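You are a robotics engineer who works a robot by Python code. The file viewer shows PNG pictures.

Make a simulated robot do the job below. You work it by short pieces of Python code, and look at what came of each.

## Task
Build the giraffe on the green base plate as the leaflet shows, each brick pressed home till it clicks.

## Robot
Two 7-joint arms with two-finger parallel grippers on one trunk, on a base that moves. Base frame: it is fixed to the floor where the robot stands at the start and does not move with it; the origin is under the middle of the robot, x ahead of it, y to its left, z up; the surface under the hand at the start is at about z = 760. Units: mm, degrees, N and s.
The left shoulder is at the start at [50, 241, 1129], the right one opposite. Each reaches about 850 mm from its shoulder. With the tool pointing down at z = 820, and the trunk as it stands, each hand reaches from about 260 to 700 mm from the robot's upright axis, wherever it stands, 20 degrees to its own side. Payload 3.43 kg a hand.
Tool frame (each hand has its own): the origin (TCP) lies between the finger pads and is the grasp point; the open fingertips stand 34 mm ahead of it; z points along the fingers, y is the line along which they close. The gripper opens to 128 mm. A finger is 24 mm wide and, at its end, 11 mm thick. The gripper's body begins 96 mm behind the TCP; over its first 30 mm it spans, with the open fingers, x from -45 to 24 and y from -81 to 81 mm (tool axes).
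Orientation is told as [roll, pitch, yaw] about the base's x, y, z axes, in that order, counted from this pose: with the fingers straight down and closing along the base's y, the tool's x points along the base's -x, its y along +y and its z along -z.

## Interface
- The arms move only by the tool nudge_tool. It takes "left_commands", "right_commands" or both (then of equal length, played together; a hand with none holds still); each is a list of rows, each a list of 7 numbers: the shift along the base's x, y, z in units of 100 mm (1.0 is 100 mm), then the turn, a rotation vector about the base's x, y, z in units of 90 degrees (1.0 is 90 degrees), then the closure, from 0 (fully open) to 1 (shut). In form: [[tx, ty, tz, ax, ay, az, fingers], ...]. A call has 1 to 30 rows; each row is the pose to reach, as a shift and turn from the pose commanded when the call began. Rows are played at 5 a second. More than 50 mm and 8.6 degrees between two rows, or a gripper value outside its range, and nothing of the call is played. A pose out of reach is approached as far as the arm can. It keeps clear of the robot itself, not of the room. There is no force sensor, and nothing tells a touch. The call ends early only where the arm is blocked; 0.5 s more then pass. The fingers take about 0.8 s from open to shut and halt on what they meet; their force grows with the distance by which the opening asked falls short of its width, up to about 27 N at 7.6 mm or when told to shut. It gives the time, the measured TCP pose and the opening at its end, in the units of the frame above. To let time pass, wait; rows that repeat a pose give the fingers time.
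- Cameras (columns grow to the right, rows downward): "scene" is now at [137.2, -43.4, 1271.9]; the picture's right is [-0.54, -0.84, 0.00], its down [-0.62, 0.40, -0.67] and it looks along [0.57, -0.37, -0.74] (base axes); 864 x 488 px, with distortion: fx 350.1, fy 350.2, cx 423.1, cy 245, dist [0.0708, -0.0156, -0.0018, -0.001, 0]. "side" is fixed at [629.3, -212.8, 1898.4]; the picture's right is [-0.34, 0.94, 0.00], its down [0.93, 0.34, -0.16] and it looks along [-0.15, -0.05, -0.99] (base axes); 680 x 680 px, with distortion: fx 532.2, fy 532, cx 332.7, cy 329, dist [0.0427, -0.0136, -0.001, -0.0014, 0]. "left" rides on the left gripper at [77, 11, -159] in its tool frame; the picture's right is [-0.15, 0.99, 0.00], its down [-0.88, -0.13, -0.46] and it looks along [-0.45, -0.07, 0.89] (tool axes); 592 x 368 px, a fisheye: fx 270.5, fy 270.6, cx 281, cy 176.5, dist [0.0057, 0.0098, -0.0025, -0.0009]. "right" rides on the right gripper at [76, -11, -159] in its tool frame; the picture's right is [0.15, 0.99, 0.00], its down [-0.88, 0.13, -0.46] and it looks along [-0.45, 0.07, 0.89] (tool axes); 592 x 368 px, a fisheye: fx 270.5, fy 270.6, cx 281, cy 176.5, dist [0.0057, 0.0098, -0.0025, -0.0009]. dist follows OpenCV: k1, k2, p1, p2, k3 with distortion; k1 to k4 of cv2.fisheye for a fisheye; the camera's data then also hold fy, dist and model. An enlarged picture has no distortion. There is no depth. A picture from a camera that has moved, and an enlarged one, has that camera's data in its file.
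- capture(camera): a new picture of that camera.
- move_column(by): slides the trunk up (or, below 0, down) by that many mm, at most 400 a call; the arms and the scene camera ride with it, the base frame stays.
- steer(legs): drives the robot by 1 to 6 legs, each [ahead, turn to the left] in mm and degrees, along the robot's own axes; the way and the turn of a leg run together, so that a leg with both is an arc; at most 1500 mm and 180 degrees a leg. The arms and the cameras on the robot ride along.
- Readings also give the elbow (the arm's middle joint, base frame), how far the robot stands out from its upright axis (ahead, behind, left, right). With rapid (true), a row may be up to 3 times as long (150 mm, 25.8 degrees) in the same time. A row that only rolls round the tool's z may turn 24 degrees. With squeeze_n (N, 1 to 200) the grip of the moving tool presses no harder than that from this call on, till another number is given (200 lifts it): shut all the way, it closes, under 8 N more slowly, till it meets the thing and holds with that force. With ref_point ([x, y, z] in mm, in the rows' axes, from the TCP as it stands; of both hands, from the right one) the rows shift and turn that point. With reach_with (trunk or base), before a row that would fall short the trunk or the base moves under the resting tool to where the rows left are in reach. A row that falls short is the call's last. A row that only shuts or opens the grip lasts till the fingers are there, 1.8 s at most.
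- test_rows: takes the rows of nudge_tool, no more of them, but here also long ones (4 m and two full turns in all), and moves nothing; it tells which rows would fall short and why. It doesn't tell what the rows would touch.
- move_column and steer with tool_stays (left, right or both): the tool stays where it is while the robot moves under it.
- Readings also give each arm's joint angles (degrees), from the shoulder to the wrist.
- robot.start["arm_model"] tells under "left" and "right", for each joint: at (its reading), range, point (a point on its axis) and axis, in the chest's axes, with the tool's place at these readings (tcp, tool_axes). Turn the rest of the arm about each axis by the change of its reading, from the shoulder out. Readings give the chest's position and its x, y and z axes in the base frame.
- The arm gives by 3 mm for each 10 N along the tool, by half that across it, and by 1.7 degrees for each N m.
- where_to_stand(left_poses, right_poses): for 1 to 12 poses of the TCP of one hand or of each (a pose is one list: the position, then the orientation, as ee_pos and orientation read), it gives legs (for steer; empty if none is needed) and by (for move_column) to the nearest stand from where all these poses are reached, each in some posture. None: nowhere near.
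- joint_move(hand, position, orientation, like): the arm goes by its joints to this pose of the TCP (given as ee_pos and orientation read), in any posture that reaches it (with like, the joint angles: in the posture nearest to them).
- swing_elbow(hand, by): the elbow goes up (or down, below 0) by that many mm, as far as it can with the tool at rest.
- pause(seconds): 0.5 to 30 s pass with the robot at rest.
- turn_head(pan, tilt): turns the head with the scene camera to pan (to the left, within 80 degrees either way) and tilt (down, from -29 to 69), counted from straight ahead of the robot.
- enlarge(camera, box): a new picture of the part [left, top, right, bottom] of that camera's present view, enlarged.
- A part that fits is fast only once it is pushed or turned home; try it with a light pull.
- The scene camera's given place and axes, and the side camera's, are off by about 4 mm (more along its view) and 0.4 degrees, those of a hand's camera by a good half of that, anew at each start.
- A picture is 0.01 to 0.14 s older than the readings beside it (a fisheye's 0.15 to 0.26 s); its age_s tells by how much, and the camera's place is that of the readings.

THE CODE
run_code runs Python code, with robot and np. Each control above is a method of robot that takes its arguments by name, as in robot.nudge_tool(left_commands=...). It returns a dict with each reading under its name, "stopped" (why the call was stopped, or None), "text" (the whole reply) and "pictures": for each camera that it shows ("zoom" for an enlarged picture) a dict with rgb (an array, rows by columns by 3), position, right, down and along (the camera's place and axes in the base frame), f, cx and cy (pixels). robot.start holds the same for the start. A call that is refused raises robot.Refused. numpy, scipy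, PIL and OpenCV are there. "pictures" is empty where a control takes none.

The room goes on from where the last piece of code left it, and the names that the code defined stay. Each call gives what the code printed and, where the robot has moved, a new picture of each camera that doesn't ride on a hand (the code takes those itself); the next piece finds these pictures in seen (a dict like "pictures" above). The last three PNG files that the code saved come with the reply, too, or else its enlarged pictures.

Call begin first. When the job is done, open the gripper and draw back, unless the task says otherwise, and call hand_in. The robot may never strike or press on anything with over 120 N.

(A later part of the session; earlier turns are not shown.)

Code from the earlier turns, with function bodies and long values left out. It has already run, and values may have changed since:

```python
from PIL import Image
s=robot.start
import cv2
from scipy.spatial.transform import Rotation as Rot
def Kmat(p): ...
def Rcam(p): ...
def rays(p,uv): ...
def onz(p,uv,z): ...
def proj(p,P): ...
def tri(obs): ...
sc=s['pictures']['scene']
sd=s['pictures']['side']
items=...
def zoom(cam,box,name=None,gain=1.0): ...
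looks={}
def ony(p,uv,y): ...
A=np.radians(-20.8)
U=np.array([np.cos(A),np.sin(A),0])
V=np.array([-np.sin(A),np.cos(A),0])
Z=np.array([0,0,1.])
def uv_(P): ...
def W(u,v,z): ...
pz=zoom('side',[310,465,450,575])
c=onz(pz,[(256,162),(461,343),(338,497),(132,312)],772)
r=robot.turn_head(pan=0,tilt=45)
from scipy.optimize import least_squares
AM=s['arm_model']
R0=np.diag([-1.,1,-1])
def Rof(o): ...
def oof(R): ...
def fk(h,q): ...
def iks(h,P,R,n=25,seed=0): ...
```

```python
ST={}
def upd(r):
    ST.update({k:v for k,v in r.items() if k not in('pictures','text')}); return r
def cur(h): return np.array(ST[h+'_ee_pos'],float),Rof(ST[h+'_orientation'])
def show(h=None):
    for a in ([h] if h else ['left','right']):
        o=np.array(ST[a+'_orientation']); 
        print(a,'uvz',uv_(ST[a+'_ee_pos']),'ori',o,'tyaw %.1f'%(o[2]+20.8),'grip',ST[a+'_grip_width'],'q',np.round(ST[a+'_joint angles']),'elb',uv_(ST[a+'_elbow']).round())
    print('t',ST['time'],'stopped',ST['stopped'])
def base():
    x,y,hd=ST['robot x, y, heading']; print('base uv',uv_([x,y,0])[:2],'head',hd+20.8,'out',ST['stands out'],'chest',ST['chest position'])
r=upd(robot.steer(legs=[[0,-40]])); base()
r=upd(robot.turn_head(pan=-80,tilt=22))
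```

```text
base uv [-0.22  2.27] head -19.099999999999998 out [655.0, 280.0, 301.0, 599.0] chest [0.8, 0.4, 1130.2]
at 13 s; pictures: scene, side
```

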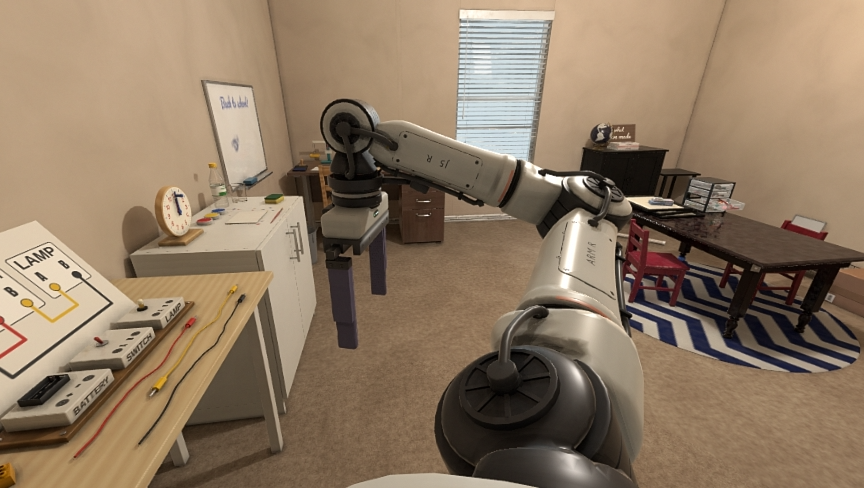

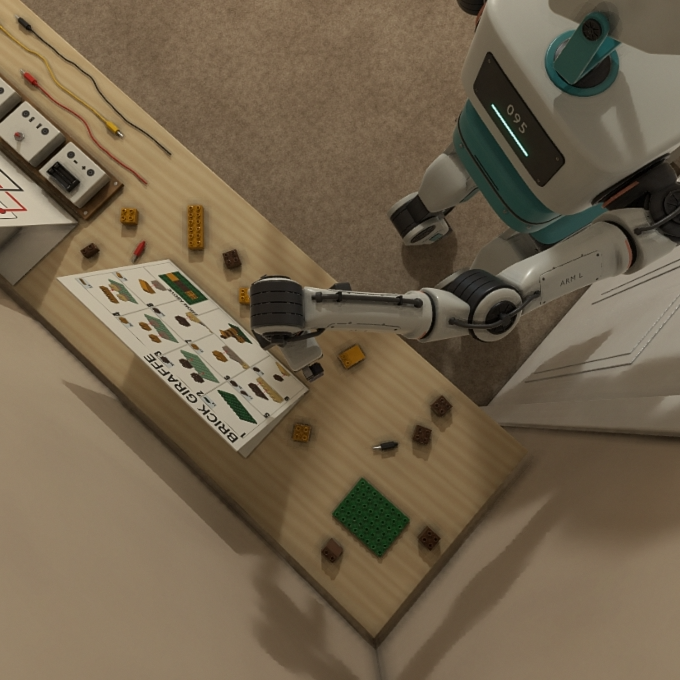

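```python
r=upd(robot.steer(legs=[[0,-43.4],[250,0]])); base(); print(r['stopped'])
def rows_to(P0,R0_,P,R,g,step=40,astep=7.5,g0=None):
    d=np.array(P,float)-P0; rv=Rot.from_matrix(R@R0_.T).as_rotvec(degrees=True)
    n=int(max(1,np.ceil(np.linalg.norm(d)/step),np.ceil(np.linalg.norm(rv)/astep)))
    return [[*(d*i/n/100),*(rv*i/n/90),g] for i in range(1,n+1)]
G={'left':0.,'right':0.}
def go(h,P,R=None,w=None,step=40,astep=7.5,hold=0,**kw):
    P0,Rc=cur(h)
    if R is None: R=Rc
    if w is not None: G[h]=float(np.clip(1-w/128,0,1))
    rows=rows_to(P0,Rc,P,R,G[h],step,astep); rows+= [rows[-1]]*hold
    assert len(rows)<=30,len(rows)
    r=upd(robot.nudge_tool(**{h+'_commands':[[float(x) for x in a] for a in rows]},**kw))
    if r['stopped']: print('STOPPED',r['stopped'])
    return r
hd=np.radians(ST['robot x, y, heading'][2]); F=np.array([np.cos(hd),np.sin(hd),0]); Lf=np.array([-np.sin(hd),np.cos(hd),0])
P,R=cur('left')
r=go('left',P-200*F+100*Lf); show(); base()
```

```text
base uv [ 117.86 -219.88] head -62.2 out [655.0, 280.0, 301.0, 599.0] chest [32.5, -244.6, 1129.1]
None
left uvz [ 484.88 -485.14 1043.5 ] ori [ -0.1  -0.2 -82.8] tyaw -62.0 grip 127.8 q [ 106.   47.  -81.  108.  107. -105.   65.] elb [ 644. -244. 1194.]
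right uvz [-224.24 -681.98 1046.3 ] ori [  0.    0.1 -82.9] tyaw -62.1 grip 128.1 q [  68.  110.  -45.  112.  -73.  109. -172.] elb [-372. -442. 1179.]
t 19.3 stopped None
base uv [ 118.33 -220.55] head -61.8 out [452.0, 280.0, 517.0, 599.0] chest [31.5, -245.9, 1130.1]
at 19 s; pictures: scene, side
```

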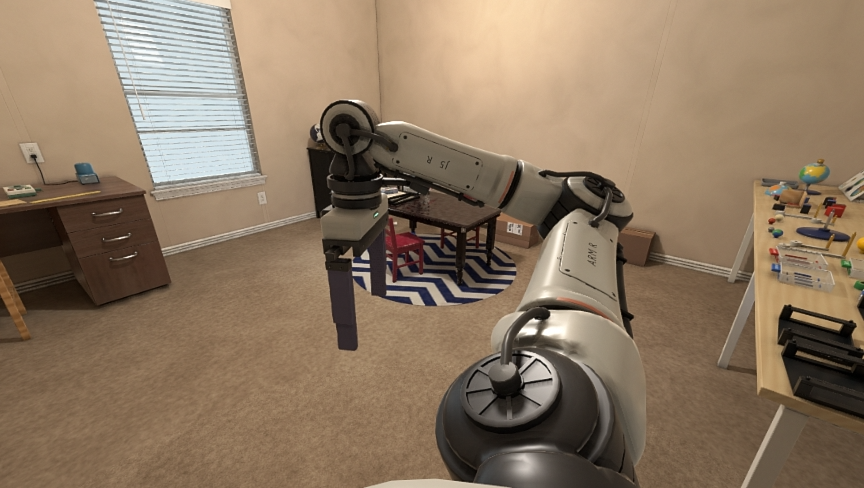

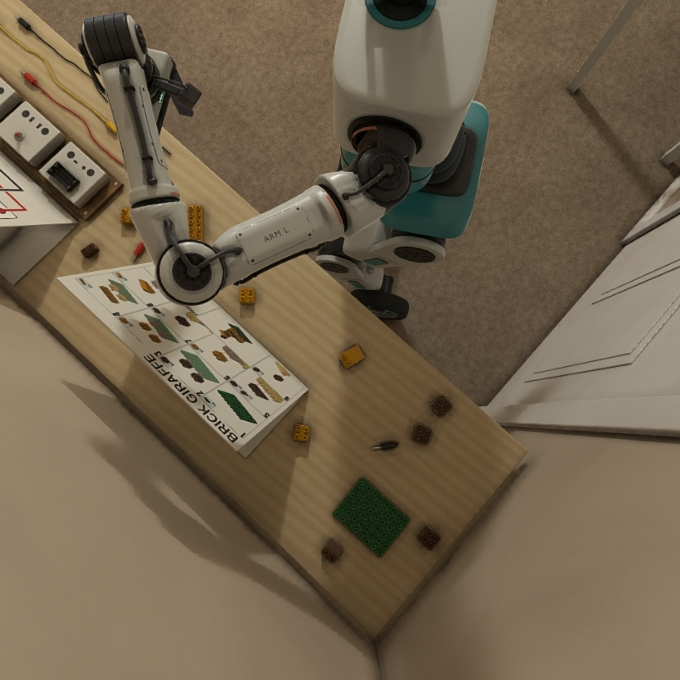

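```python
r=upd(robot.steer(legs=[[0,62]])); base(); print(r['stopped'])
r=upd(robot.steer(legs=[[50,0]])); base(); print(r['stopped'])
r=upd(robot.turn_head(pan=15,tilt=45)); show()
```

```text
base uv [ 118.28 -219.29] head -0.09999999999999787 out [454.0, 280.0, 516.0, 599.0] chest [31.4, -245.4, 1130.1]
None
base uv [ 165.43 -219.78] head -0.3000000000000007 out [454.0, 280.0, 516.0, 599.0] chest [78.0, -263.9, 1130.2]
None
left uvz [ 575.1   -20.62 1044.  ] ori [  0.    0.1 -20.8] tyaw 0.0 grip 127.8 q [ 106.   46.  -81.  108.  107. -105.   65.] elb [ 433.  233. 1198.]
right uvz [ 416.37 -736.76 1045.  ] ori [  0.1  -0.1 -20.8] tyaw 0.0 grip 128.1 q [  68.  110.  -45.  112.  -73.  109. -172.] elb [ 131. -755. 1179.]
t 25.8 stopped None
at 26 s; pictures: scene, side
```

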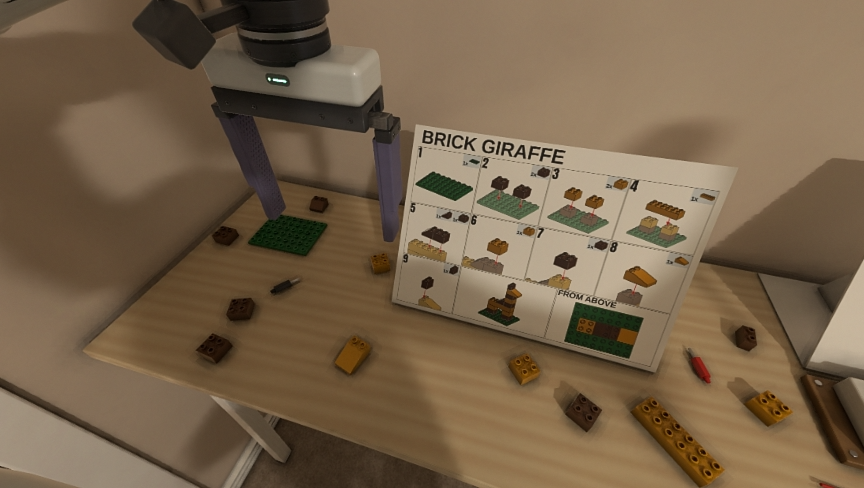

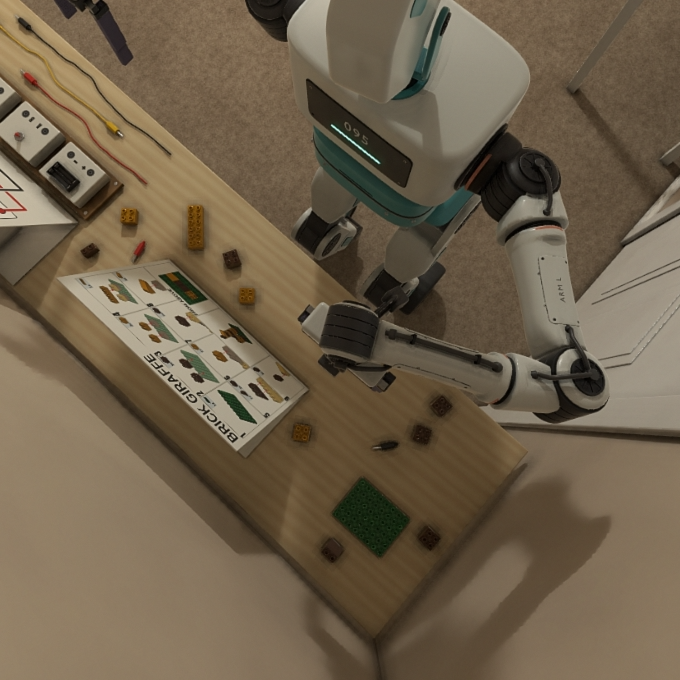

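```python
r=upd(robot.steer(legs=[[70,0]])); base(); print(r['stopped']); show()
def RT(yaw,pitch=0,roll=0): # orientation in table frame
    return Rot.from_euler('z',-20.8,degrees=True).as_matrix()@Rof([roll,pitch,yaw])
def test(h,P,R):
    P0,Rc=cur(h); rv=Rot.from_matrix(R@Rc.T).as_rotvec(degrees=True)
    return robot.test_rows(**{h+'_commands':[[*map(float,(P-P0)/100),*map(float,rv/90),0.]]})['text']
for nm,P,R in [('pl',W(766,247,808),RT(90)),('plhi',W(766,191,990),RT(90)),('b2',W(719,324,800),RT(90)),('b1',W(864,194,800),RT(0)),('b1',W(864,194,800),RT(0,-12))]:
    print(nm,test('left',P,R))
```

```text
base uv [ 235.58 -216.34] head 0.10000000000000142 out [454.0, 280.0, 516.0, 599.0] chest [142.8, -288.9, 1130.6]
None
left uvz [ 644.05  -21.6  1043.6 ] ori [  0.    0.1 -20.8] tyaw 0.0 grip 127.8 q [ 106.   46.  -81.  108.  107. -105.   65.] elb [ 503.  231. 1195.]
right uvz [ 485.03 -738.71 1044.5 ] ori [  0.1  -0.1 -20.8] tyaw 0.0 grip 128.1 q [  68.  110.  -45.  112.  -73.  109. -172.] elb [ 202. -761. 1182.]
t 27.1 stopped None
pl every row is in reach
plhi every row is in reach
b2 every row is in reach
b1 every row is in reach
b1 every row is in reach
at 27 s; pictures: scene, side
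```

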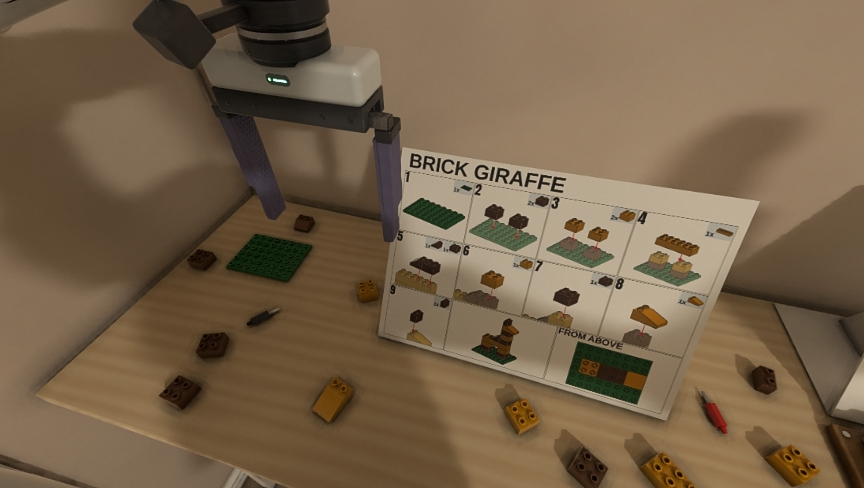

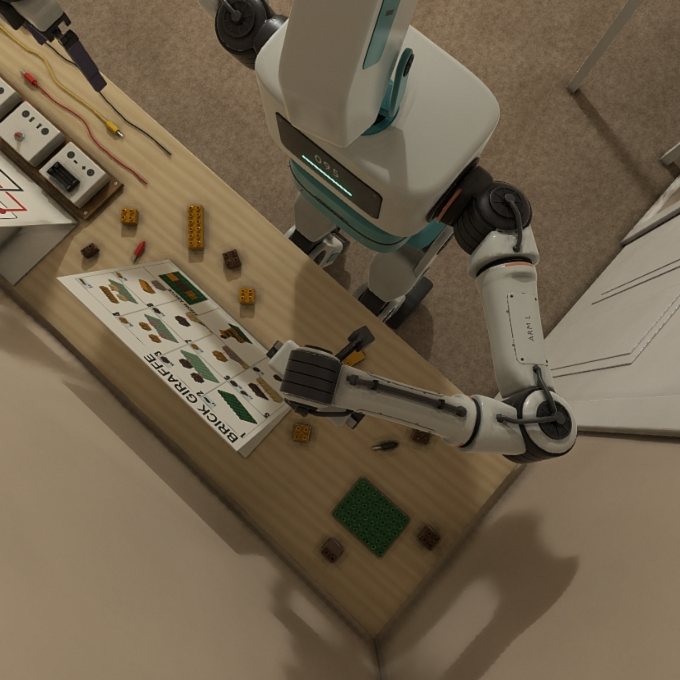

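```python
r=go('left',W(680,150,980),RT(45),w=60); show('left')
r=go('left',W(766,200,900),RT(90)); show('left')
def cap(cam,name=None):
    r=robot.capture(camera=cam); p=r['pictures'][cam]
    if name: Image.fromarray(p['rgb']).save(name)
    return p,r
p,rr=cap('left','a.png'); print(rr['text']); print({a:b for a,b in p.items() if a!='rgb'})
```

```text
left uvz [677.97 153.24 980.6 ] ori [-0.1 -0.2 24.2] tyaw 45.0 grip 60.7 q [  99.   67.  -87.  100.   96. -101.   79.] elb [ 423.  301. 1157.]
t 28.9 stopped None
left uvz [766.95 199.77 899.8 ] ori [ 0.   0.2 69.3] tyaw 90.1 grip 60.7 q [ 90.  57. -90.  74.  90. -90. 107.] elb [ 475.  269. 1132.]
t 30.9 stopped None
taken
{'position': array([ 749. , -151.8, 1059.7]), 'right': array([-0.87,  0.49, -0.  ]), 'down': array([0.43, 0.78, 0.45]), 'along': array([ 0.22,  0.39, -0.89]), 'f': 270.5, 'cx': 281.0, 'cy': 176.5, 'fy': 270.6, 'dist': array([ 0.01,  0.01, -0.  , -0.  ]), 'model': 'fisheye', 'age_s': 0.212}
at 31 s; pictures: scene, side, a.png
```

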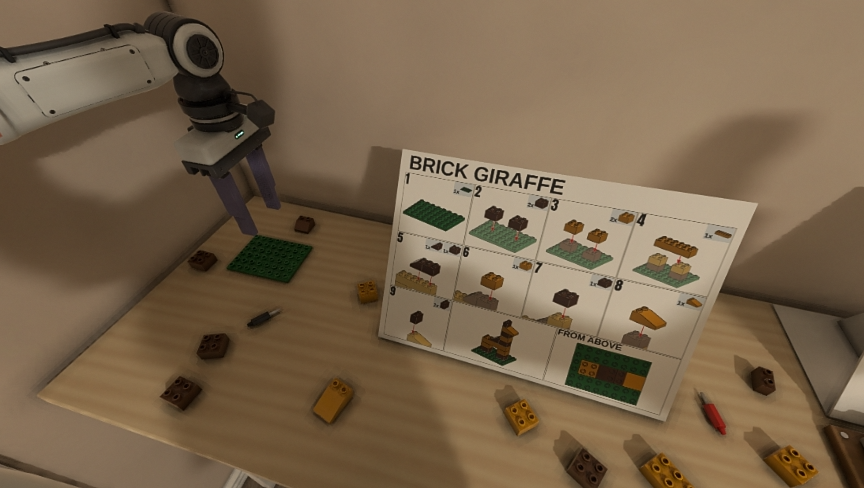

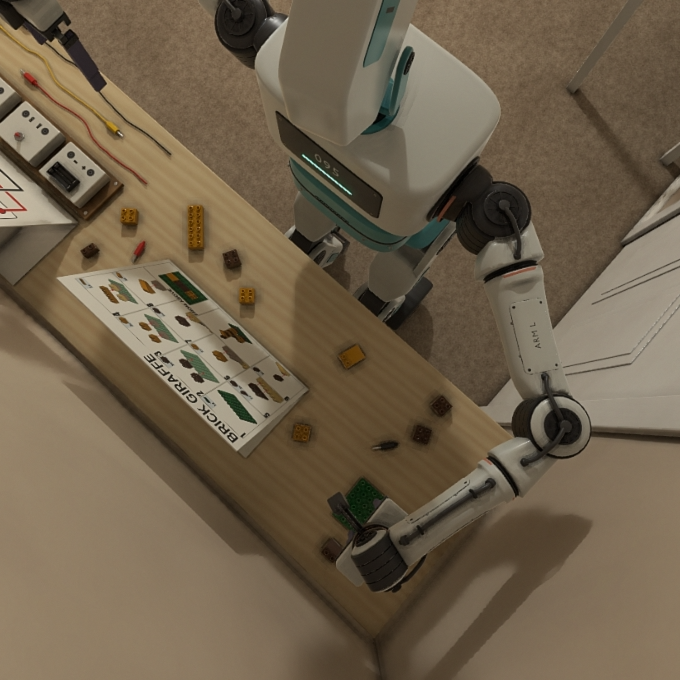

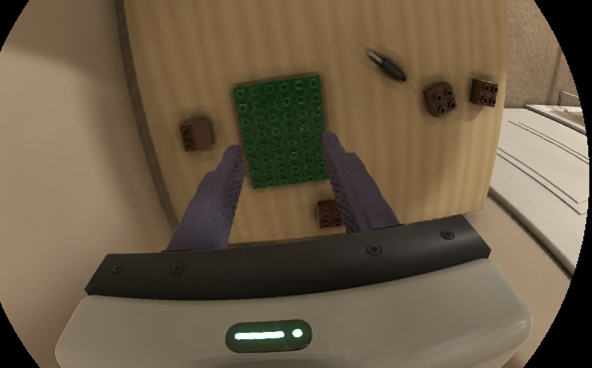

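```python
pz=zoom('left',[185,65,385,195],'a.png',1.5); print({a:b for a,b in pz.items() if a!='rgb'}, pz['rgb'].shape)
pz2=zoom('left',[235,95,335,157],'b.png',1.5); print({a:b for a,b in pz2.items() if a!='rgb'})
print(rr.keys())
r=robot.pause(seconds=0.5); print(r['text'])
r=robot.pause(seconds=0.5); print(r['left_ee_pos'],r['left_orientation'])
for i in range(3):
    p,rr=cap('left'); print(p['position'],p['along']*1000)
```

```text
{'position': array([ 749. , -151.8, 1059.7]), 'right': array([-0.87,  0.49, -0.  ]), 'down': array([0.43, 0.78, 0.45]), 'along': array([ 0.22,  0.39, -0.89]), 'f': 719.2, 'cx': 282.7, 'cy': 435.6, 'age_s': 0.212} (592, 592, 3)
{'position': array([ 749. , -151.8, 1059.7]), 'right': array([-0.87,  0.49, -0.  ]), 'down': array([0.43, 0.78, 0.45]), 'along': array([ 0.22,  0.39, -0.89]), 'f': 1534.7, 'cx': 271.5, 'cy': 592.5, 'age_s': 0.212}
dict_keys(['stopped', 'text', 'taken', 'pictures'])
time: 31.4
left_ee_pos: [787.9, -85.6, 899.7]
left_orientation: [-0.1, 0.2, 69.2]
left_grip_width: 60.7
left_joint angles: [90.2, 56.7, -89.8, 73.9, 90.2, -90.3, 107.2]
left_elbow: [539.9, 82.5, 1132.3]
right_ee_pos: [191.2, -862.9, 1044.6]
right_orientation: [0.1, -0.1, -20.8]
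right_grip_width: 128.1
right_joint angles: [69.1, 110.2, -46.4, 112.5, -73.6, 108.8, -172.2]
right_elbow: [-74.6, -777.7, 1182.3]
trunk travel left (down, up): [-302.0, 99.0]
robot x, y, heading: [143.8, -286.0, -20.7]
stands out: [595.0, 280.0, 548.0, 599.0]
chest position: [142.2, -288.7, 1133.7]
chest axes: [[0.9348, -0.3551, 0.0], [0.3551, 0.9348, 0.0], [0.0, 0.0, 1.0]]
head pan, tilt: [15.0, 44.9]
[787.8, -85.5, 899.7] [-0.1, 0.3, 69.2]
[ 748.8 -151.6 1059.6] [ 223.1  393.7 -891.8]
[ 748.8 -151.6 1059.6] [ 223.1  393.7 -891.8]
[ 748.8 -151.6 1059.6] [ 223.1  393.7 -891.8]
at 32 s; pictures: scene, side, a.png, b.png
```

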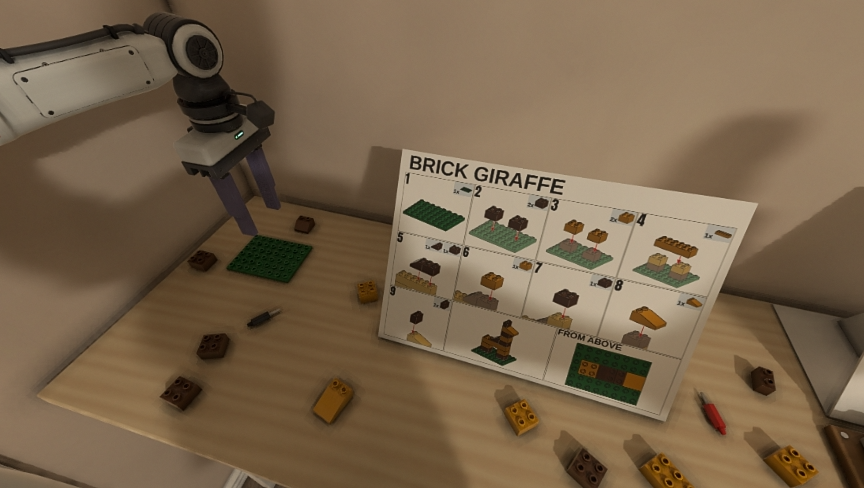

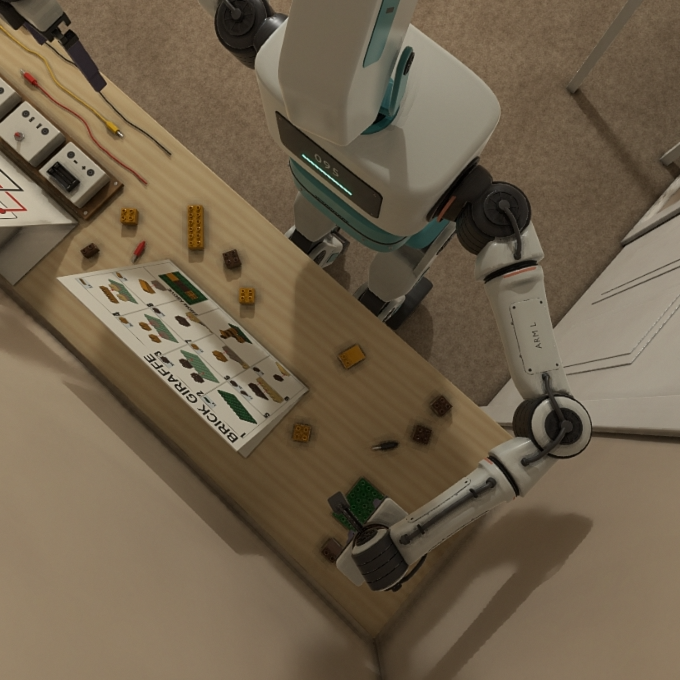

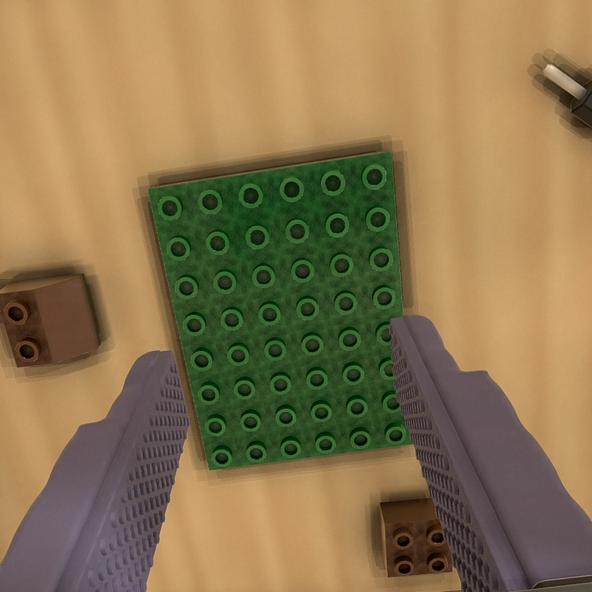

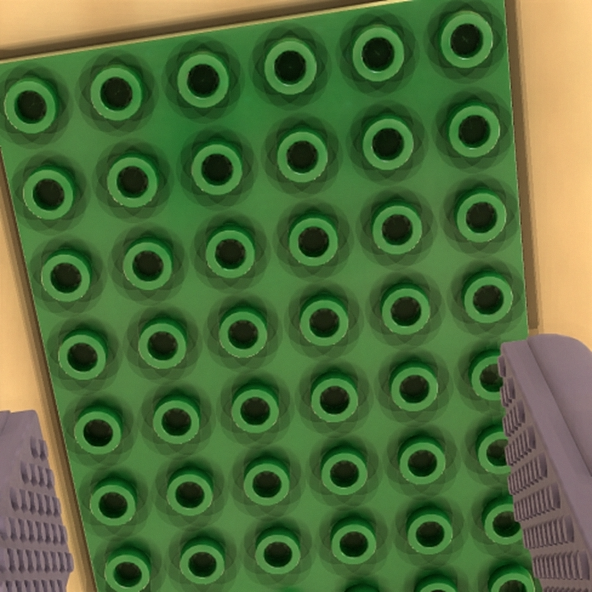

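```python
from scipy import ndimage as ndi
def samp(img,uv):
    uv=np.asarray(uv,np.float32); sh=uv.shape[:-1]; f=uv.reshape(-1,2)
    if img.ndim==2: return ndi.map_coordinates(img,[f[:,1],f[:,0]],order=1,mode='nearest').reshape(sh)
    return np.stack([samp(img[...,c],uv) for c in range(img.shape[2])],-1)
def pj(p,P):
    P=np.asarray(P,float)
    if p.get('dist') is not None: return proj(p,P.reshape(-1,3)).reshape(P.shape[:-1]+(2,))
    c=(P-p['position'])@Rcam(p); return np.stack([p['f']*c[...,0]/c[...,2]+p['cx'],p['f']*c[...,1]/c[...,2]+p['cy']],-1)
def rect(p,C,e1,e2,half,res=0.15):
    a=np.arange(-half[0],half[0]+1e-6,res); b=np.arange(-half[1],half[1]+1e-6,res)
    P=C+a[None,:,None]*e1+b[:,None,None]*e2
    return samp(p['rgb'].astype(np.float32),pj(p,P))
im=rect(pz2,W(766,200,771),-V,-U,(45,45),0.12)
Image.fromarray(np.clip(im*1.5,0,255).astype(np.uint8)).save('a.png')
pz3=zoom('left',[255,85,300,130],'b.png',1.5); print(pz3['f'])
pz4=zoom('left',[170,105,225,160],'c.png',1.6); print(pz4['f'])
```

```text
2208.4
2208.4
at 32 s; pictures: a.png, b.png, c.png
```

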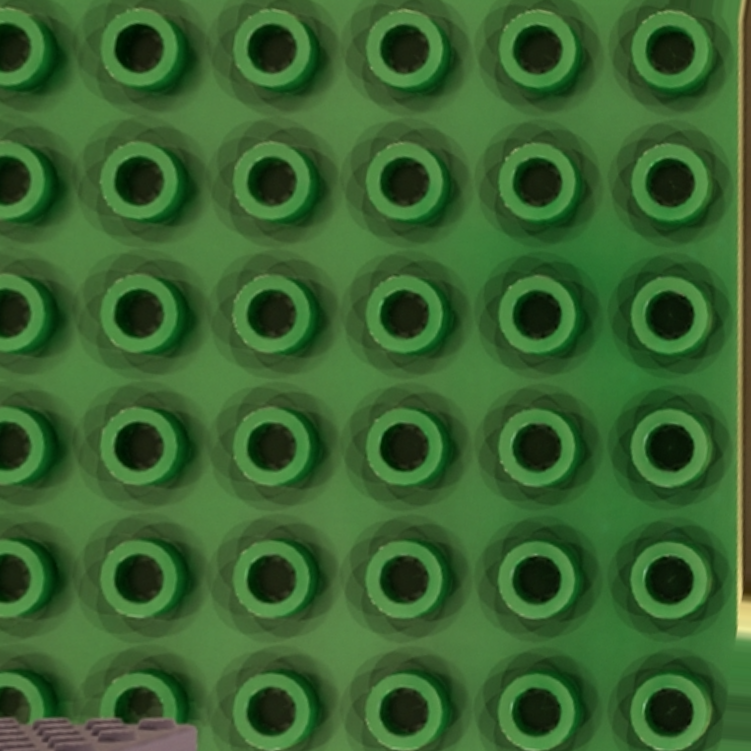

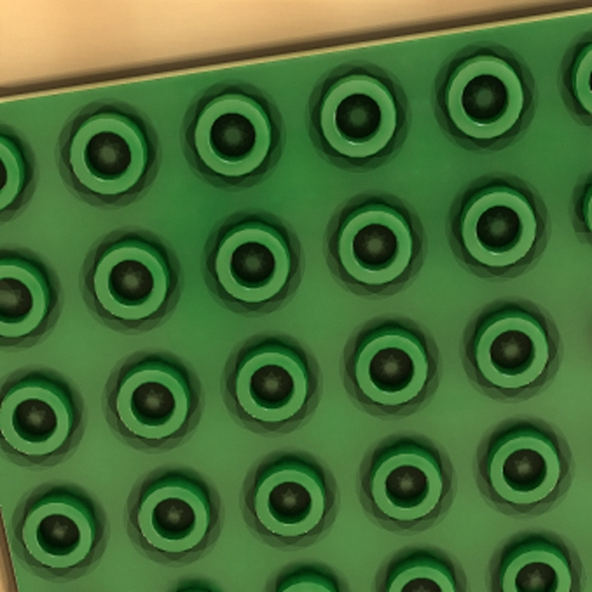

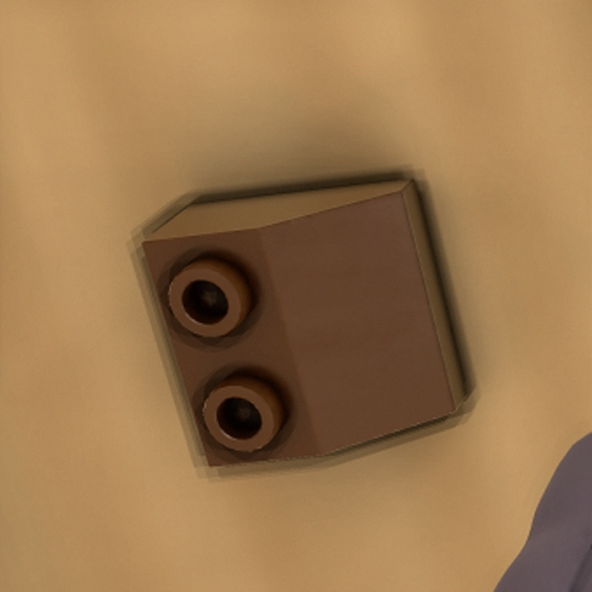

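```python
RI,RO=2.95,4.7
def gray(p):
    if 'g' not in p: p['g']=ndi.gaussian_filter(np.log(p['rgb'].astype(np.float32)@np.array([.4,.5,.1],np.float32)+12),0.6)
    return p['g']
def find_stud(p,C,e1,e2,search=4.0,res=0.15):
    g=gray(p); H,Wd=g.shape
    n=int(round((search+4.5)/res)); a=np.arange(-n,n+1)*res
    uv=pj(p,C+a[None,:,None]*e1+a[:,None,None]*e2)
    c0=pj(p,C)
    if not(0<c0[0]<Wd and 0<c0[1]<H): return None
    im=samp(g,uv).astype(np.float32)
    m=int(round(4.5/res)); b=np.arange(-m,m+1)*res; rr=np.hypot(b[None],b[:,None])
    T1=((rr>3.1)&(rr<4.3)).astype(np.float32); T2=((rr>1.6)&(rr<2.8)).astype(np.float32); T=T1/T1.sum()-T2/T2.sum()
    sc_=cv2.matchTemplate(im,T,cv2.TM_CCORR); j,i=np.unravel_index(sc_.argmax(),sc_.shape)
    c=np.array([(i-(n-m))*res,(j-(n-m))*res]); score=sc_.max()
    th=np.linspace(0,2*np.pi,48,endpoint=False); dd=np.c_[np.cos(th),np.sin(th)]
    for it,wd in enumerate((0.8,0.5)):
        rs=np.arange(RI-wd-0.1,RI+wd+0.1,0.05)
        q=c+dd[:,None,:]*rs[None,:,None]; uv=pj(p,C+q[...,:1]*e1+q[...,1:]*e2)
        if uv.min()<0 or uv[...,0].max()>Wd-1 or uv[...,1].max()>H-1: return None
        v=np.exp(samp(g,uv)); d=ndi.gaussian_filter1d(v,2.0,axis=1,order=1,mode='nearest')
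        k=d.argmax(1); pts=c+dd*rs[k][:,None]
        so=least_squares(lambda x:np.hypot(*(pts-x[:2]).T)-x[2],[*c,RI],loss='cauchy',f_scale=0.08); c=so.x[:2]
    inl=np.mean(np.abs(so.fun)<0.17)
    X=C+c[0]*e1+c[1]*e2
    return dict(X=X,uv=pj(p,X),score=float(score),inl=inl,r=so.x[2],d=c)
PL=np.array([[16*(i-3.5),16*(j-2.5),0] for i in range(8) for j in range(6)])  # x: column toward -V, y: toward +U
def plate_obs(p,C,ex,ey,search=6):
    out=[]
    for k,m in enumerate(PL):
        f=find_stud(p,C+m[0]*ex+m[1]*ey,ex,ey,search)
        if f and f['inl']>0.75 and f['score']>0.3 and abs(f['r']-RI)<0.25: out.append((k,f))
    return out
ob=plate_obs(pz2,W(766,215,771),-V,U)
print(len(ob)); print(np.array([[k,*f['d'],f['r'],f['inl'],f['score']] for k,f in ob]))
```

```text
41
[[ 6.   -5.27 -0.21  2.95  0.83  0.82]
 [ 7.   -5.27 -0.32  2.97  1.    1.03]
 [ 8.   -5.27 -0.41  2.97  1.    1.04]
 [ 9.   -5.28 -0.48  2.97  1.    1.05]
 [10.   -5.29 -0.55  2.96  1.    1.03]
 [11.   -5.29 -0.62  2.97  1.    0.97]
 [12.   -5.32 -0.27  2.96  0.77  0.53]
 [13.   -5.32 -0.35  2.97  1.    1.  ]
 [14.   -5.31 -0.47  2.96  1.    1.  ]
 [15.   -5.31 -0.54  2.96  1.    0.99]
 [16.   -5.32 -0.61  2.98  1.    1.02]
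 [17.   -5.31 -0.65  2.97  1.    1.03]
 [19.   -5.38 -0.4   2.97  1.    0.98]
 [20.   -5.37 -0.51  2.98  1.    1.05]
 [21.   -5.37 -0.58  2.98  1.    0.99]
 [22.   -5.36 -0.67  2.98  1.    1.  ]
 [23.   -5.36 -0.72  2.98  1.    1.12]
 [24.   -5.49 -0.33  2.97  1.    0.96]
 [25.   -5.46 -0.46  2.97  1.    0.97]
 [26.   -5.44 -0.57  2.97  1.    0.94]
 [27.   -5.43 -0.63  2.97  1.    0.94]
 [28.   -5.42 -0.73  2.97  1.    0.95]
 [29.   -5.42 -0.79  2.97  1.    1.03]
 [30.   -5.56 -0.38  2.96  1.    0.97]
 [31.   -5.54 -0.5   2.96  1.    0.97]
 [32.   -5.53 -0.6   2.97  1.    1.02]
 [33.   -5.51 -0.68  2.96  1.    0.96]
 [34.   -5.49 -0.77  2.99  1.    0.96]
 [35.   -5.47 -0.84  2.97  1.    0.99]
 [36.   -5.67 -0.41  2.95  1.    1.03]
 [37.   -5.64 -0.54  2.95  1.    1.12]
 [38.   -5.61 -0.66  2.96  1.    1.03]
 [39.   -5.61 -0.73  2.96  1.    1.09]
 [40.   -5.56 -0.82  2.97  0.98  0.98]
 [41.   -5.55 -0.91  2.96  1.    0.99]
 [42.   -5.78 -0.46  2.94  1.    1.09]
 [43.   -5.73 -0.57  2.94  1.    1.15]
 [44.   -5.69 -0.68  2.93  1.    1.16]
 [45.   -5.67 -0.8   2.95  1.    1.12]
 [46.   -5.63 -0.88  2.95  1.    1.03]
 [47.   -5.63 -0.97  2.96  1.    1.  ]]
at 32 s; pictures: none, as the robot has not moved
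```

```python
def look(cam,C,rad,name=None,gain=1.5):
    p,_=cap(cam); c=proj(p,[C])[0]; d=np.linalg.norm(C-p['position']); hw=max(p['f']*rad/d,10)
    H,Wd=p['rgb'].shape[:2]
    box=[max(0,c[0]-hw),max(0,c[1]-hw),min(Wd,c[0]+hw),min(H,c[1]+hw)]
    return zoom(cam,np.round(box),name,gain)
PC=W(766.1-0.6,215+5.4,771)
cal=[]
poses=[((766,215,870),(90,0,0)),((766,250,830),(90,0,0)),((766,188,830),(90,0,0)),((766,215,930),(90,0,0)),((760,230,860),(120,0,0)),((770,225,850),(60,0,0)),((790,220,860),(20,0,0)),((790,215,850),(-10,0,0)),((760,200,860),(-50,0,0)),((770,220,860),(10,-12,0)),((740,215,860),(50,0,12)),((766,215,860),(90,10,0)),((766,215,870),(90,0,0))]
for P,o in poses:
    r=go('left',W(*P),RT(*o),w=100); r=upd(robot.pause(seconds=0.6))
    p=look('left',PC,62); ob=plate_obs(p,PC,-V,U,5)
    cal.append((p,ob,cur('left'))); print(len(ob),np.mean([f['d'] for k,f in ob],0),uv_(ST['left_ee_pos'])-P,uv_(ST['left_elbow']).round(),ST['left_joint angles'][4:])
```

```text
47 [ 0.73 -1.9 ] [-0.61 -0.42  1.1 ] [ 474.  271. 1122.] [89.1, -87.1, 104.7]
47 [ 1.49 -1.24] [ 0.3   0.76 -0.2 ] [ 471.  273. 1110.] [92.6, -81.1, 97.5]
47 [ 1.18 -0.26] [ 3.05 -0.81 -1.6 ] [ 479.  263. 1108.] [90.2, -81.3, 109.0]
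46 [ 0.58 -1.95] [-1.22 -1.93  1.6 ] [ 470.  270. 1146.] [92.9, -93.9, 104.9]
45 [ 1.18 -1.53] [-0.82  0.62  1.8 ] [ 464.  278. 1124.] [91.0, -85.4, 132.4]
44 [ 2.01 -0.83] [ 1.02 -0.47 -0.4 ] [ 473.  267. 1114.] [90.7, -84.2, 72.4]
47 [0.57 0.4 ] [ 0.71  0.56 -0.4 ] [ 492.  255. 1118.] [91.8, -85.8, 29.6]
46 [1.75 1.44] [-2.07  0.76 -0.5 ] [ 494.  255. 1120.] [91.9, -83.5, 1.6]
44 [2.9  0.68] [ 0.22 -0.54 -1.9 ] [ 470.  274. 1120.] [90.4, -85.5, -32.5]
48 [0.13 0.82] [0.79 0.91 0.7 ] [ 433.  295. 1117.] [82.5, -74.7, 30.8]
41 [-0.52  0.09] [ 0.33 -0.63  1.8 ] [ 489.  255. 1115.] [84.8, -96.9, 68.0]
47 [ 0.85 -1.36] [ 0.14  0.4  -1.8 ] [ 467.  275. 1109.] [97.7, -86.0, 96.3]
47 [-0.77 -1.65] [-0.13  1.69 -0.5 ] [ 470.  274. 1116.] [88.4, -88.1, 105.0]
at 59 s; pictures: scene, side, 104_zoom.png, 108_zoom.png, 112_zoom.png
```

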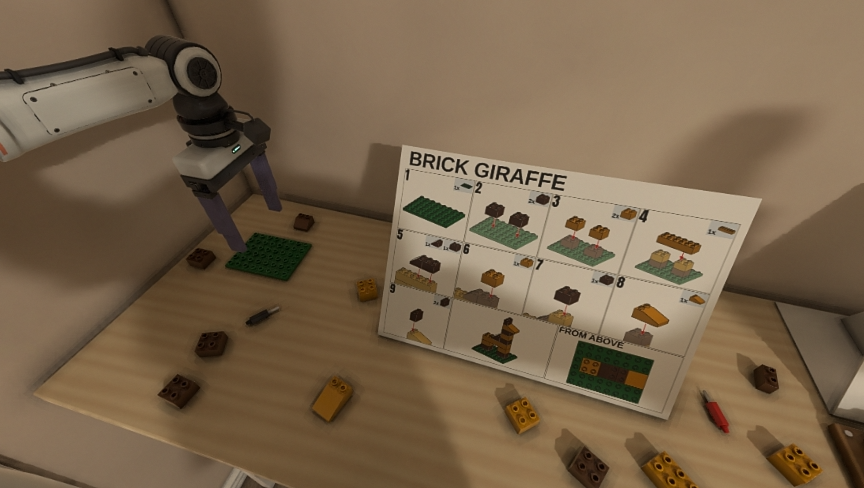

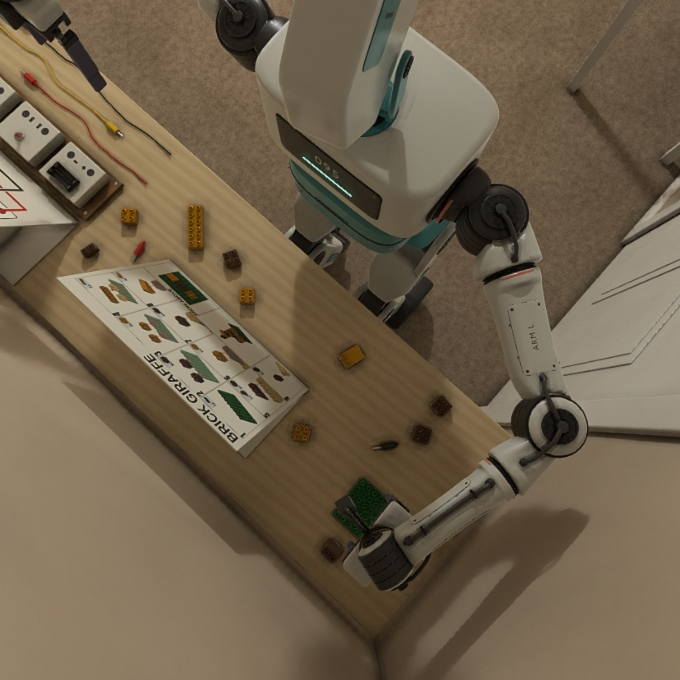

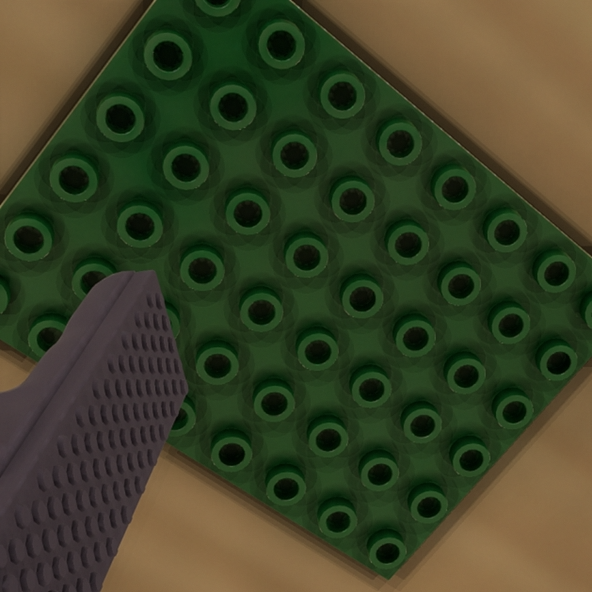

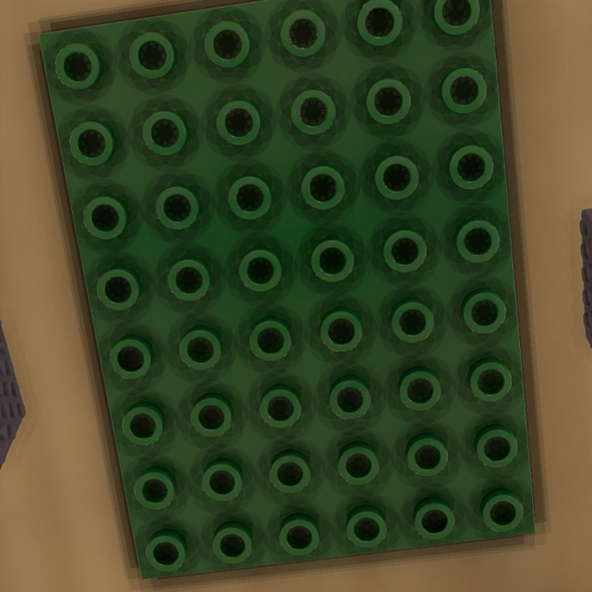

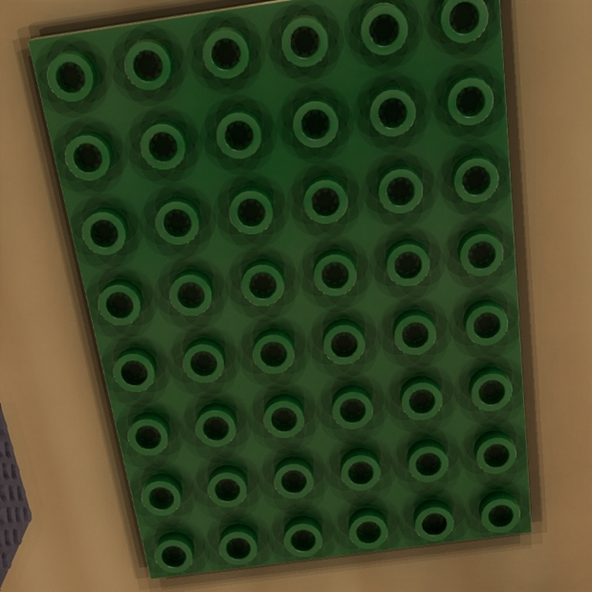

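```python
def T_(R,t): T=np.eye(4); T[:3,:3]=R; T[:3,3]=t; return T
def Tv(x): return T_(Rot.from_rotvec(np.radians(x[3:6])).as_matrix(),x[:3])
def vT(T): return np.r_[T[:3,3],Rot.from_matrix(T[:3,:3]).as_rotvec(degrees=True)]
inv=np.linalg.inv
def Tcam(p): return T_(Rot.from_matrix(Rcam(p)).as_matrix(),p['position'])
def pc(p,T,X):  # project model points X with model->camera T
    c=X@T[:3,:3].T+T[:3,3]; return np.stack([p['f']*c[...,0]/c[...,2]+p['cx'],p['f']*c[...,1]/c[...,2]+p['cy']],-1)
def pnp(p,X,uv,T0):
    so=least_squares(lambda x:(pc(p,T0@Tv(x),X)-uv).ravel(),np.zeros(6),loss='soft_l1',f_scale=0.3)
    return T0@Tv(so.x),np.sqrt(np.mean(so.fun**2))
TP0=T_(np.array([-V,U,Z]).T,PC)
Tcp=[];Tbt=[]
for p,ob,(P,R) in cal:
    T,e=pnp(p,PL[[k for k,f in ob]],np.array([f['uv'] for k,f in ob]),inv(Tcam(p))@TP0); Tcp.append(T);Tbt.append(T_(R,P))
    print('rms %.2f'%e, vT(inv(TP0)@Tcam(p)@T), 'mount',(inv(T_(R,P))@Tcam(p))[:3,3])
Ms=[inv(a)@Tcam(c[0]) for a,c in zip(Tbt,cal)]
Mnom=T_(Rot.from_matrix([m[:3,:3] for m in Ms]).mean().as_matrix(),np.mean([m[:3,3] for m in Ms],0)); print(Mnom)
def res(x):
    M=Mnom@Tv(x[:6]); TP=TP0@Tv(x[6:]); o=[]
    for (p,_,_),T in zip(cal,Tcp):
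        tool_read=Tcam(p)@inv(Mnom); tool_vis=TP@inv(T)@inv(M)
        o.append(vT(inv(tool_read)@tool_vis)*[1,1,1,6,6,6])
    return np.ravel(o)
so=least_squares(res,np.zeros(12)); print(so.x); print(so.fun.reshape(-1,6)/[1,1,1,6,6,6])
cov=inv(so.jac.T@so.jac)*np.mean(so.fun**2); print(np.sqrt(np.diag(cov)))
ML=Mnom@Tv(so.x[:6]); TP=TP0@Tv(so.x[6:]); print(ML,uv_(TP[:3,3]))
```

```text
rms 0.05 [ 0.37 -1.85 -1.2  -0.02  0.18 -0.25] mount [  75.99   13.   -159.12]
rms 0.06 [ 1.2  -1.18 -1.49  0.    0.21 -0.35] mount [  76.87   11.43 -158.97]
rms 0.05 [ 0.75 -0.23 -0.85  0.01  0.16 -0.3 ] mount [  77.21   11.75 -159.91]
rms 0.05 [ 0.17 -1.88 -1.56 -0.02  0.15 -0.21] mount [  76.3    13.29 -158.75]
rms 0.05 [ 1.02 -1.61 -0.65 -0.12  0.12 -0.37] mount [  75.74   10.99 -158.53]
rms 0.05 [ 1.81 -0.7  -0.85  0.05  0.17 -0.25] mount [  77.7    12.89 -157.76]
rms 0.04 [ 0.54  0.57 -0.76  0.17  0.16 -0.24] mount [  77.43   12.62 -159.63]
rms 0.06 [ 1.76  1.45 -0.12  0.22  0.05 -0.38] mount [  76.19   11.48 -159.31]
rms 0.05 [ 2.98  0.75 -0.39  0.09  0.04 -0.18] mount [  75.93   11.27 -160.94]
rms 0.04 [ 0.12  1.09 -0.61 -0.01  0.01 -0.24] mount [  75.96   11.63 -160.01]
rms 0.05 [-0.82  0.29 -1.03  0.18  0.18 -0.33] mount [  76.2    11.92 -158.35]
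rms 0.06 [ 0.7  -1.33 -0.79 -0.06  0.27 -0.39] mount [  76.47   12.49 -159.82]
rms 0.04 [-0.92 -1.63 -0.47 -0.03  0.17 -0.22] mount [  76.49   12.83 -160.93]
[[  -0.15   -0.88   -0.45   76.5 ]
 [   0.99   -0.13   -0.07   12.12]
 [   0.     -0.46    0.89 -159.39]
 [   0.      0.      0.      1.  ]]
[-0.38  0.4  -2.77  0.12 -0.18  0.23  1.95 -0.47  1.64  0.02  0.05 -0.57]
[[-0.01 -0.55 -0.37  0.    0.01  0.03]
 [-0.75 -0.08 -0.55 -0.02  0.03 -0.06]
 [-0.26  1.14 -0.07 -0.02 -0.01 -0.01]
 [ 0.15 -0.52 -0.73  0.   -0.03  0.07]
 [-0.18  0.3   0.22  0.05  0.   -0.09]
 [-1.5   0.47  0.02 -0.   -0.01  0.03]
 [-0.12 -0.31  0.17  0.01  0.05  0.04]
 [ 0.24  0.18  0.81 -0.01  0.07 -0.09]
 [ 0.24  0.44  0.46  0.01 -0.07  0.1 ]
 [ 0.04 -0.9  -0.11 -0.   -0.16  0.04]
 [ 0.87  0.15 -0.44 -0.07  0.02 -0.02]
 [-0.01  0.02  0.24  0.01  0.09 -0.1 ]
 [ 1.29 -0.31  0.36  0.02 -0.    0.06]]
[0.3  0.63 1.19 0.03 0.09 0.17 0.18 0.18 1.33 0.03 0.03 0.19]
[[  -0.15   -0.88   -0.45   77.46]
 [   0.99   -0.14   -0.07   11.88]
 [   0.     -0.45    0.89 -162.03]
 [   0.      0.      0.      1.  ]] [765.03 218.45 772.64]
at 59 s; pictures: none, as the robot has not moved
```

```python
def rel(h,d=(0,0,0),rv=(0,0,0),w=None,n=None,step=40,astep=7.5,hold=0,**kw):
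    d=np.array(d,float); rv=np.array(rv,float)
    if w is not None: G[h]=float(np.clip(1-w/128,0,1))
    if n is None: n=int(max(1,np.ceil(np.linalg.norm(d)/step),np.ceil(np.linalg.norm(rv)/astep)))
    rows=[[*map(float,d*i/n/100),*map(float,rv*i/n/90),G[h]] for i in range(1,n+1)]; rows+=[rows[-1]]*hold
    r=upd(robot.nudge_tool(**{h+'_commands':rows},**kw))
    if r['stopped']: print('STOPPED',r['stopped'])
    return r
r=go('left',W(680,60,870),RT(60),w=100)
ft={}
for w,nm in((80,'a.png'),(32,'b.png'),(0,'c.png')):
    r=rel('left',w=w,hold=2); r=upd(robot.pause(seconds=0.5)); P,R=cur('left')
    ft[w]=(look('left',P+R[:,2]*25,max(w/2+15,28),nm,1.5),ST['left_grip_width']); print(ST['left_grip_width'],{a:b for a,b in ft[w][0].items() if a in('f','cx','cy')})
```

```text
80.4 {'f': 1004.6, 'cx': 297.7, 'cy': 378.3}
32.1 {'f': 1856.8, 'cx': 302.9, 'cy': 441.6}
0.0 {'f': 2059.0, 'cx': 303.6, 'cy': 456.5}
at 66 s; pictures: scene, side, a.png, b.png, c.png
```

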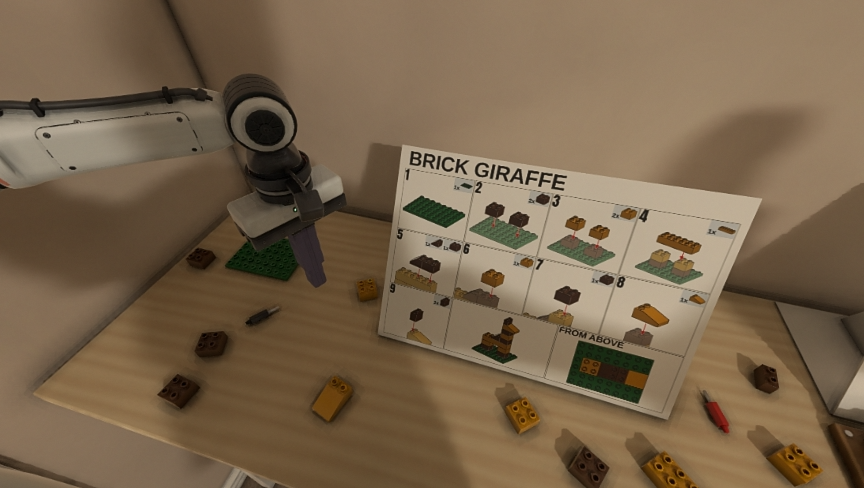

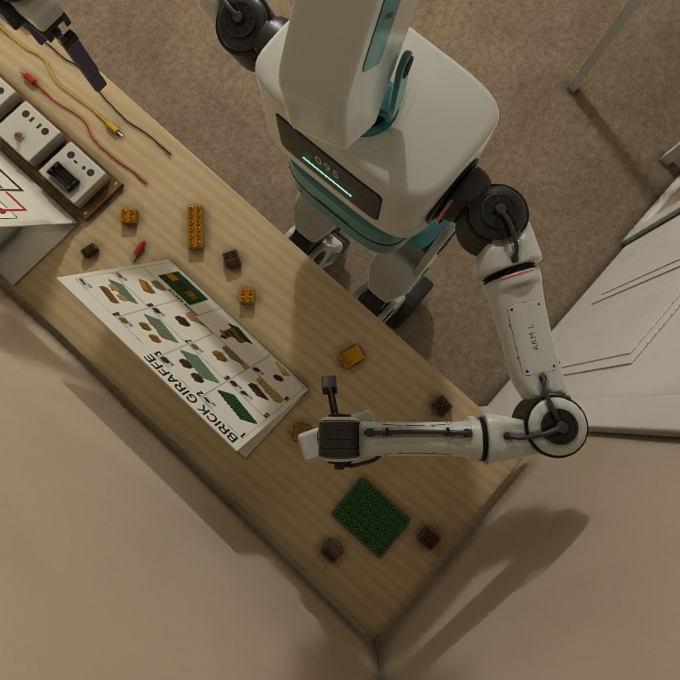

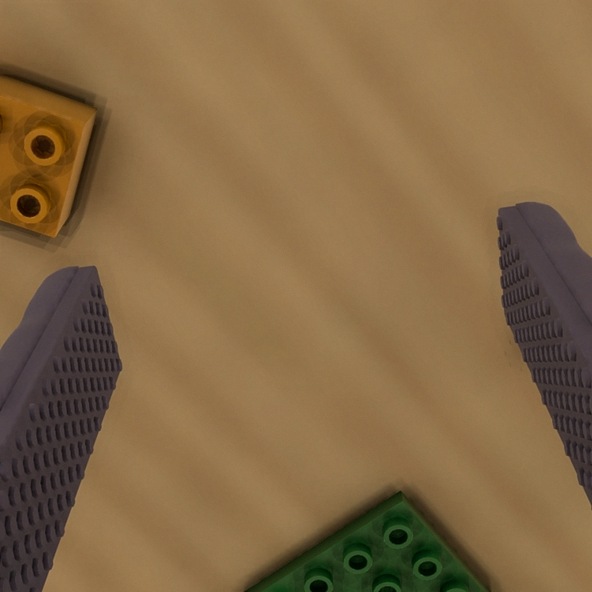

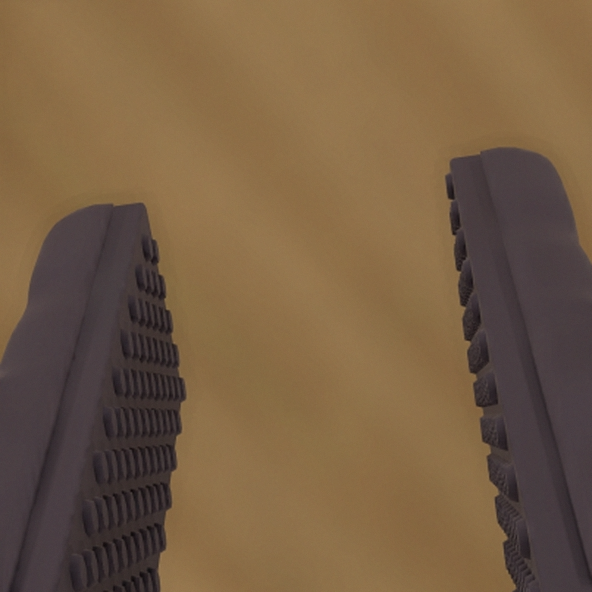

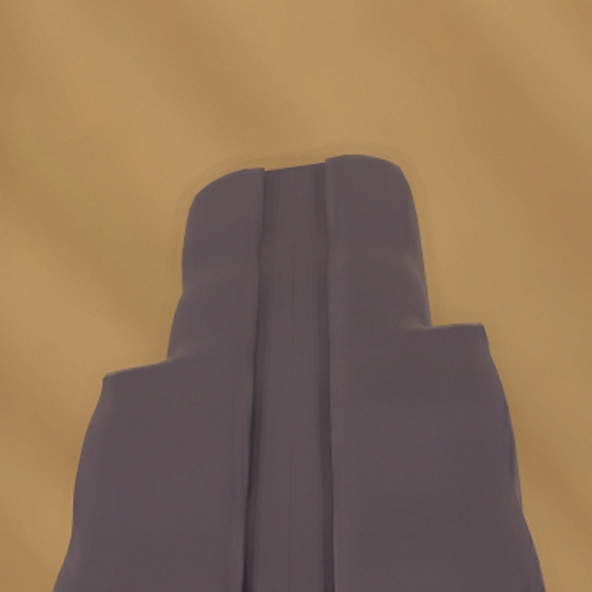

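```python
obsf=[(80,-1,(95,266)),(80,1,(499,208)),(32,-1,(144,203)),(32,1,(451,158)),(0,0,(294,166))]
for M in (ML,Mnom):
    def rf(x):
        o=[]
        for w,sg,uv in obsf:
            p,wd=ft[w]; X=np.array([[x[0],x[1]+sg*wd/2*np.cos(x[3]),x[2]]]); X[0,0]+=sg*wd/2*np.sin(x[3]); o.append(pc(p,inv(M),X)[0]-uv)
        return np.ravel(o)
    so=least_squares(rf,[11,0,34,0]); print(so.x,np.degrees(so.x[3]),so.fun)
    p=ft[80][0]; d=M[:3,:3]@np.array([(122-p['cx'])/p['f'],(367-p['cy'])/p['f'],1]); print('far corner',M[:3,3]+d*(so.x[2]-M[2,3])/d[2])
```

```text
[13.95  1.17 24.68 -0.  ] -0.1103355448008258 [-2.37  0.1   1.9  -0.99  2.05 -0.93 -3.72  0.47  1.74  0.85]
far corner [ -8.56 -38.43  24.68]
[12.54  1.84 27.2   0.  ] 0.16726375140665709 [-2.39  0.11  1.88 -0.99  2.05 -0.93 -3.72  0.47  1.75  0.85]
far corner [-10.18 -37.65  27.2 ]
at 66 s; pictures: none, as the robot has not moved
```

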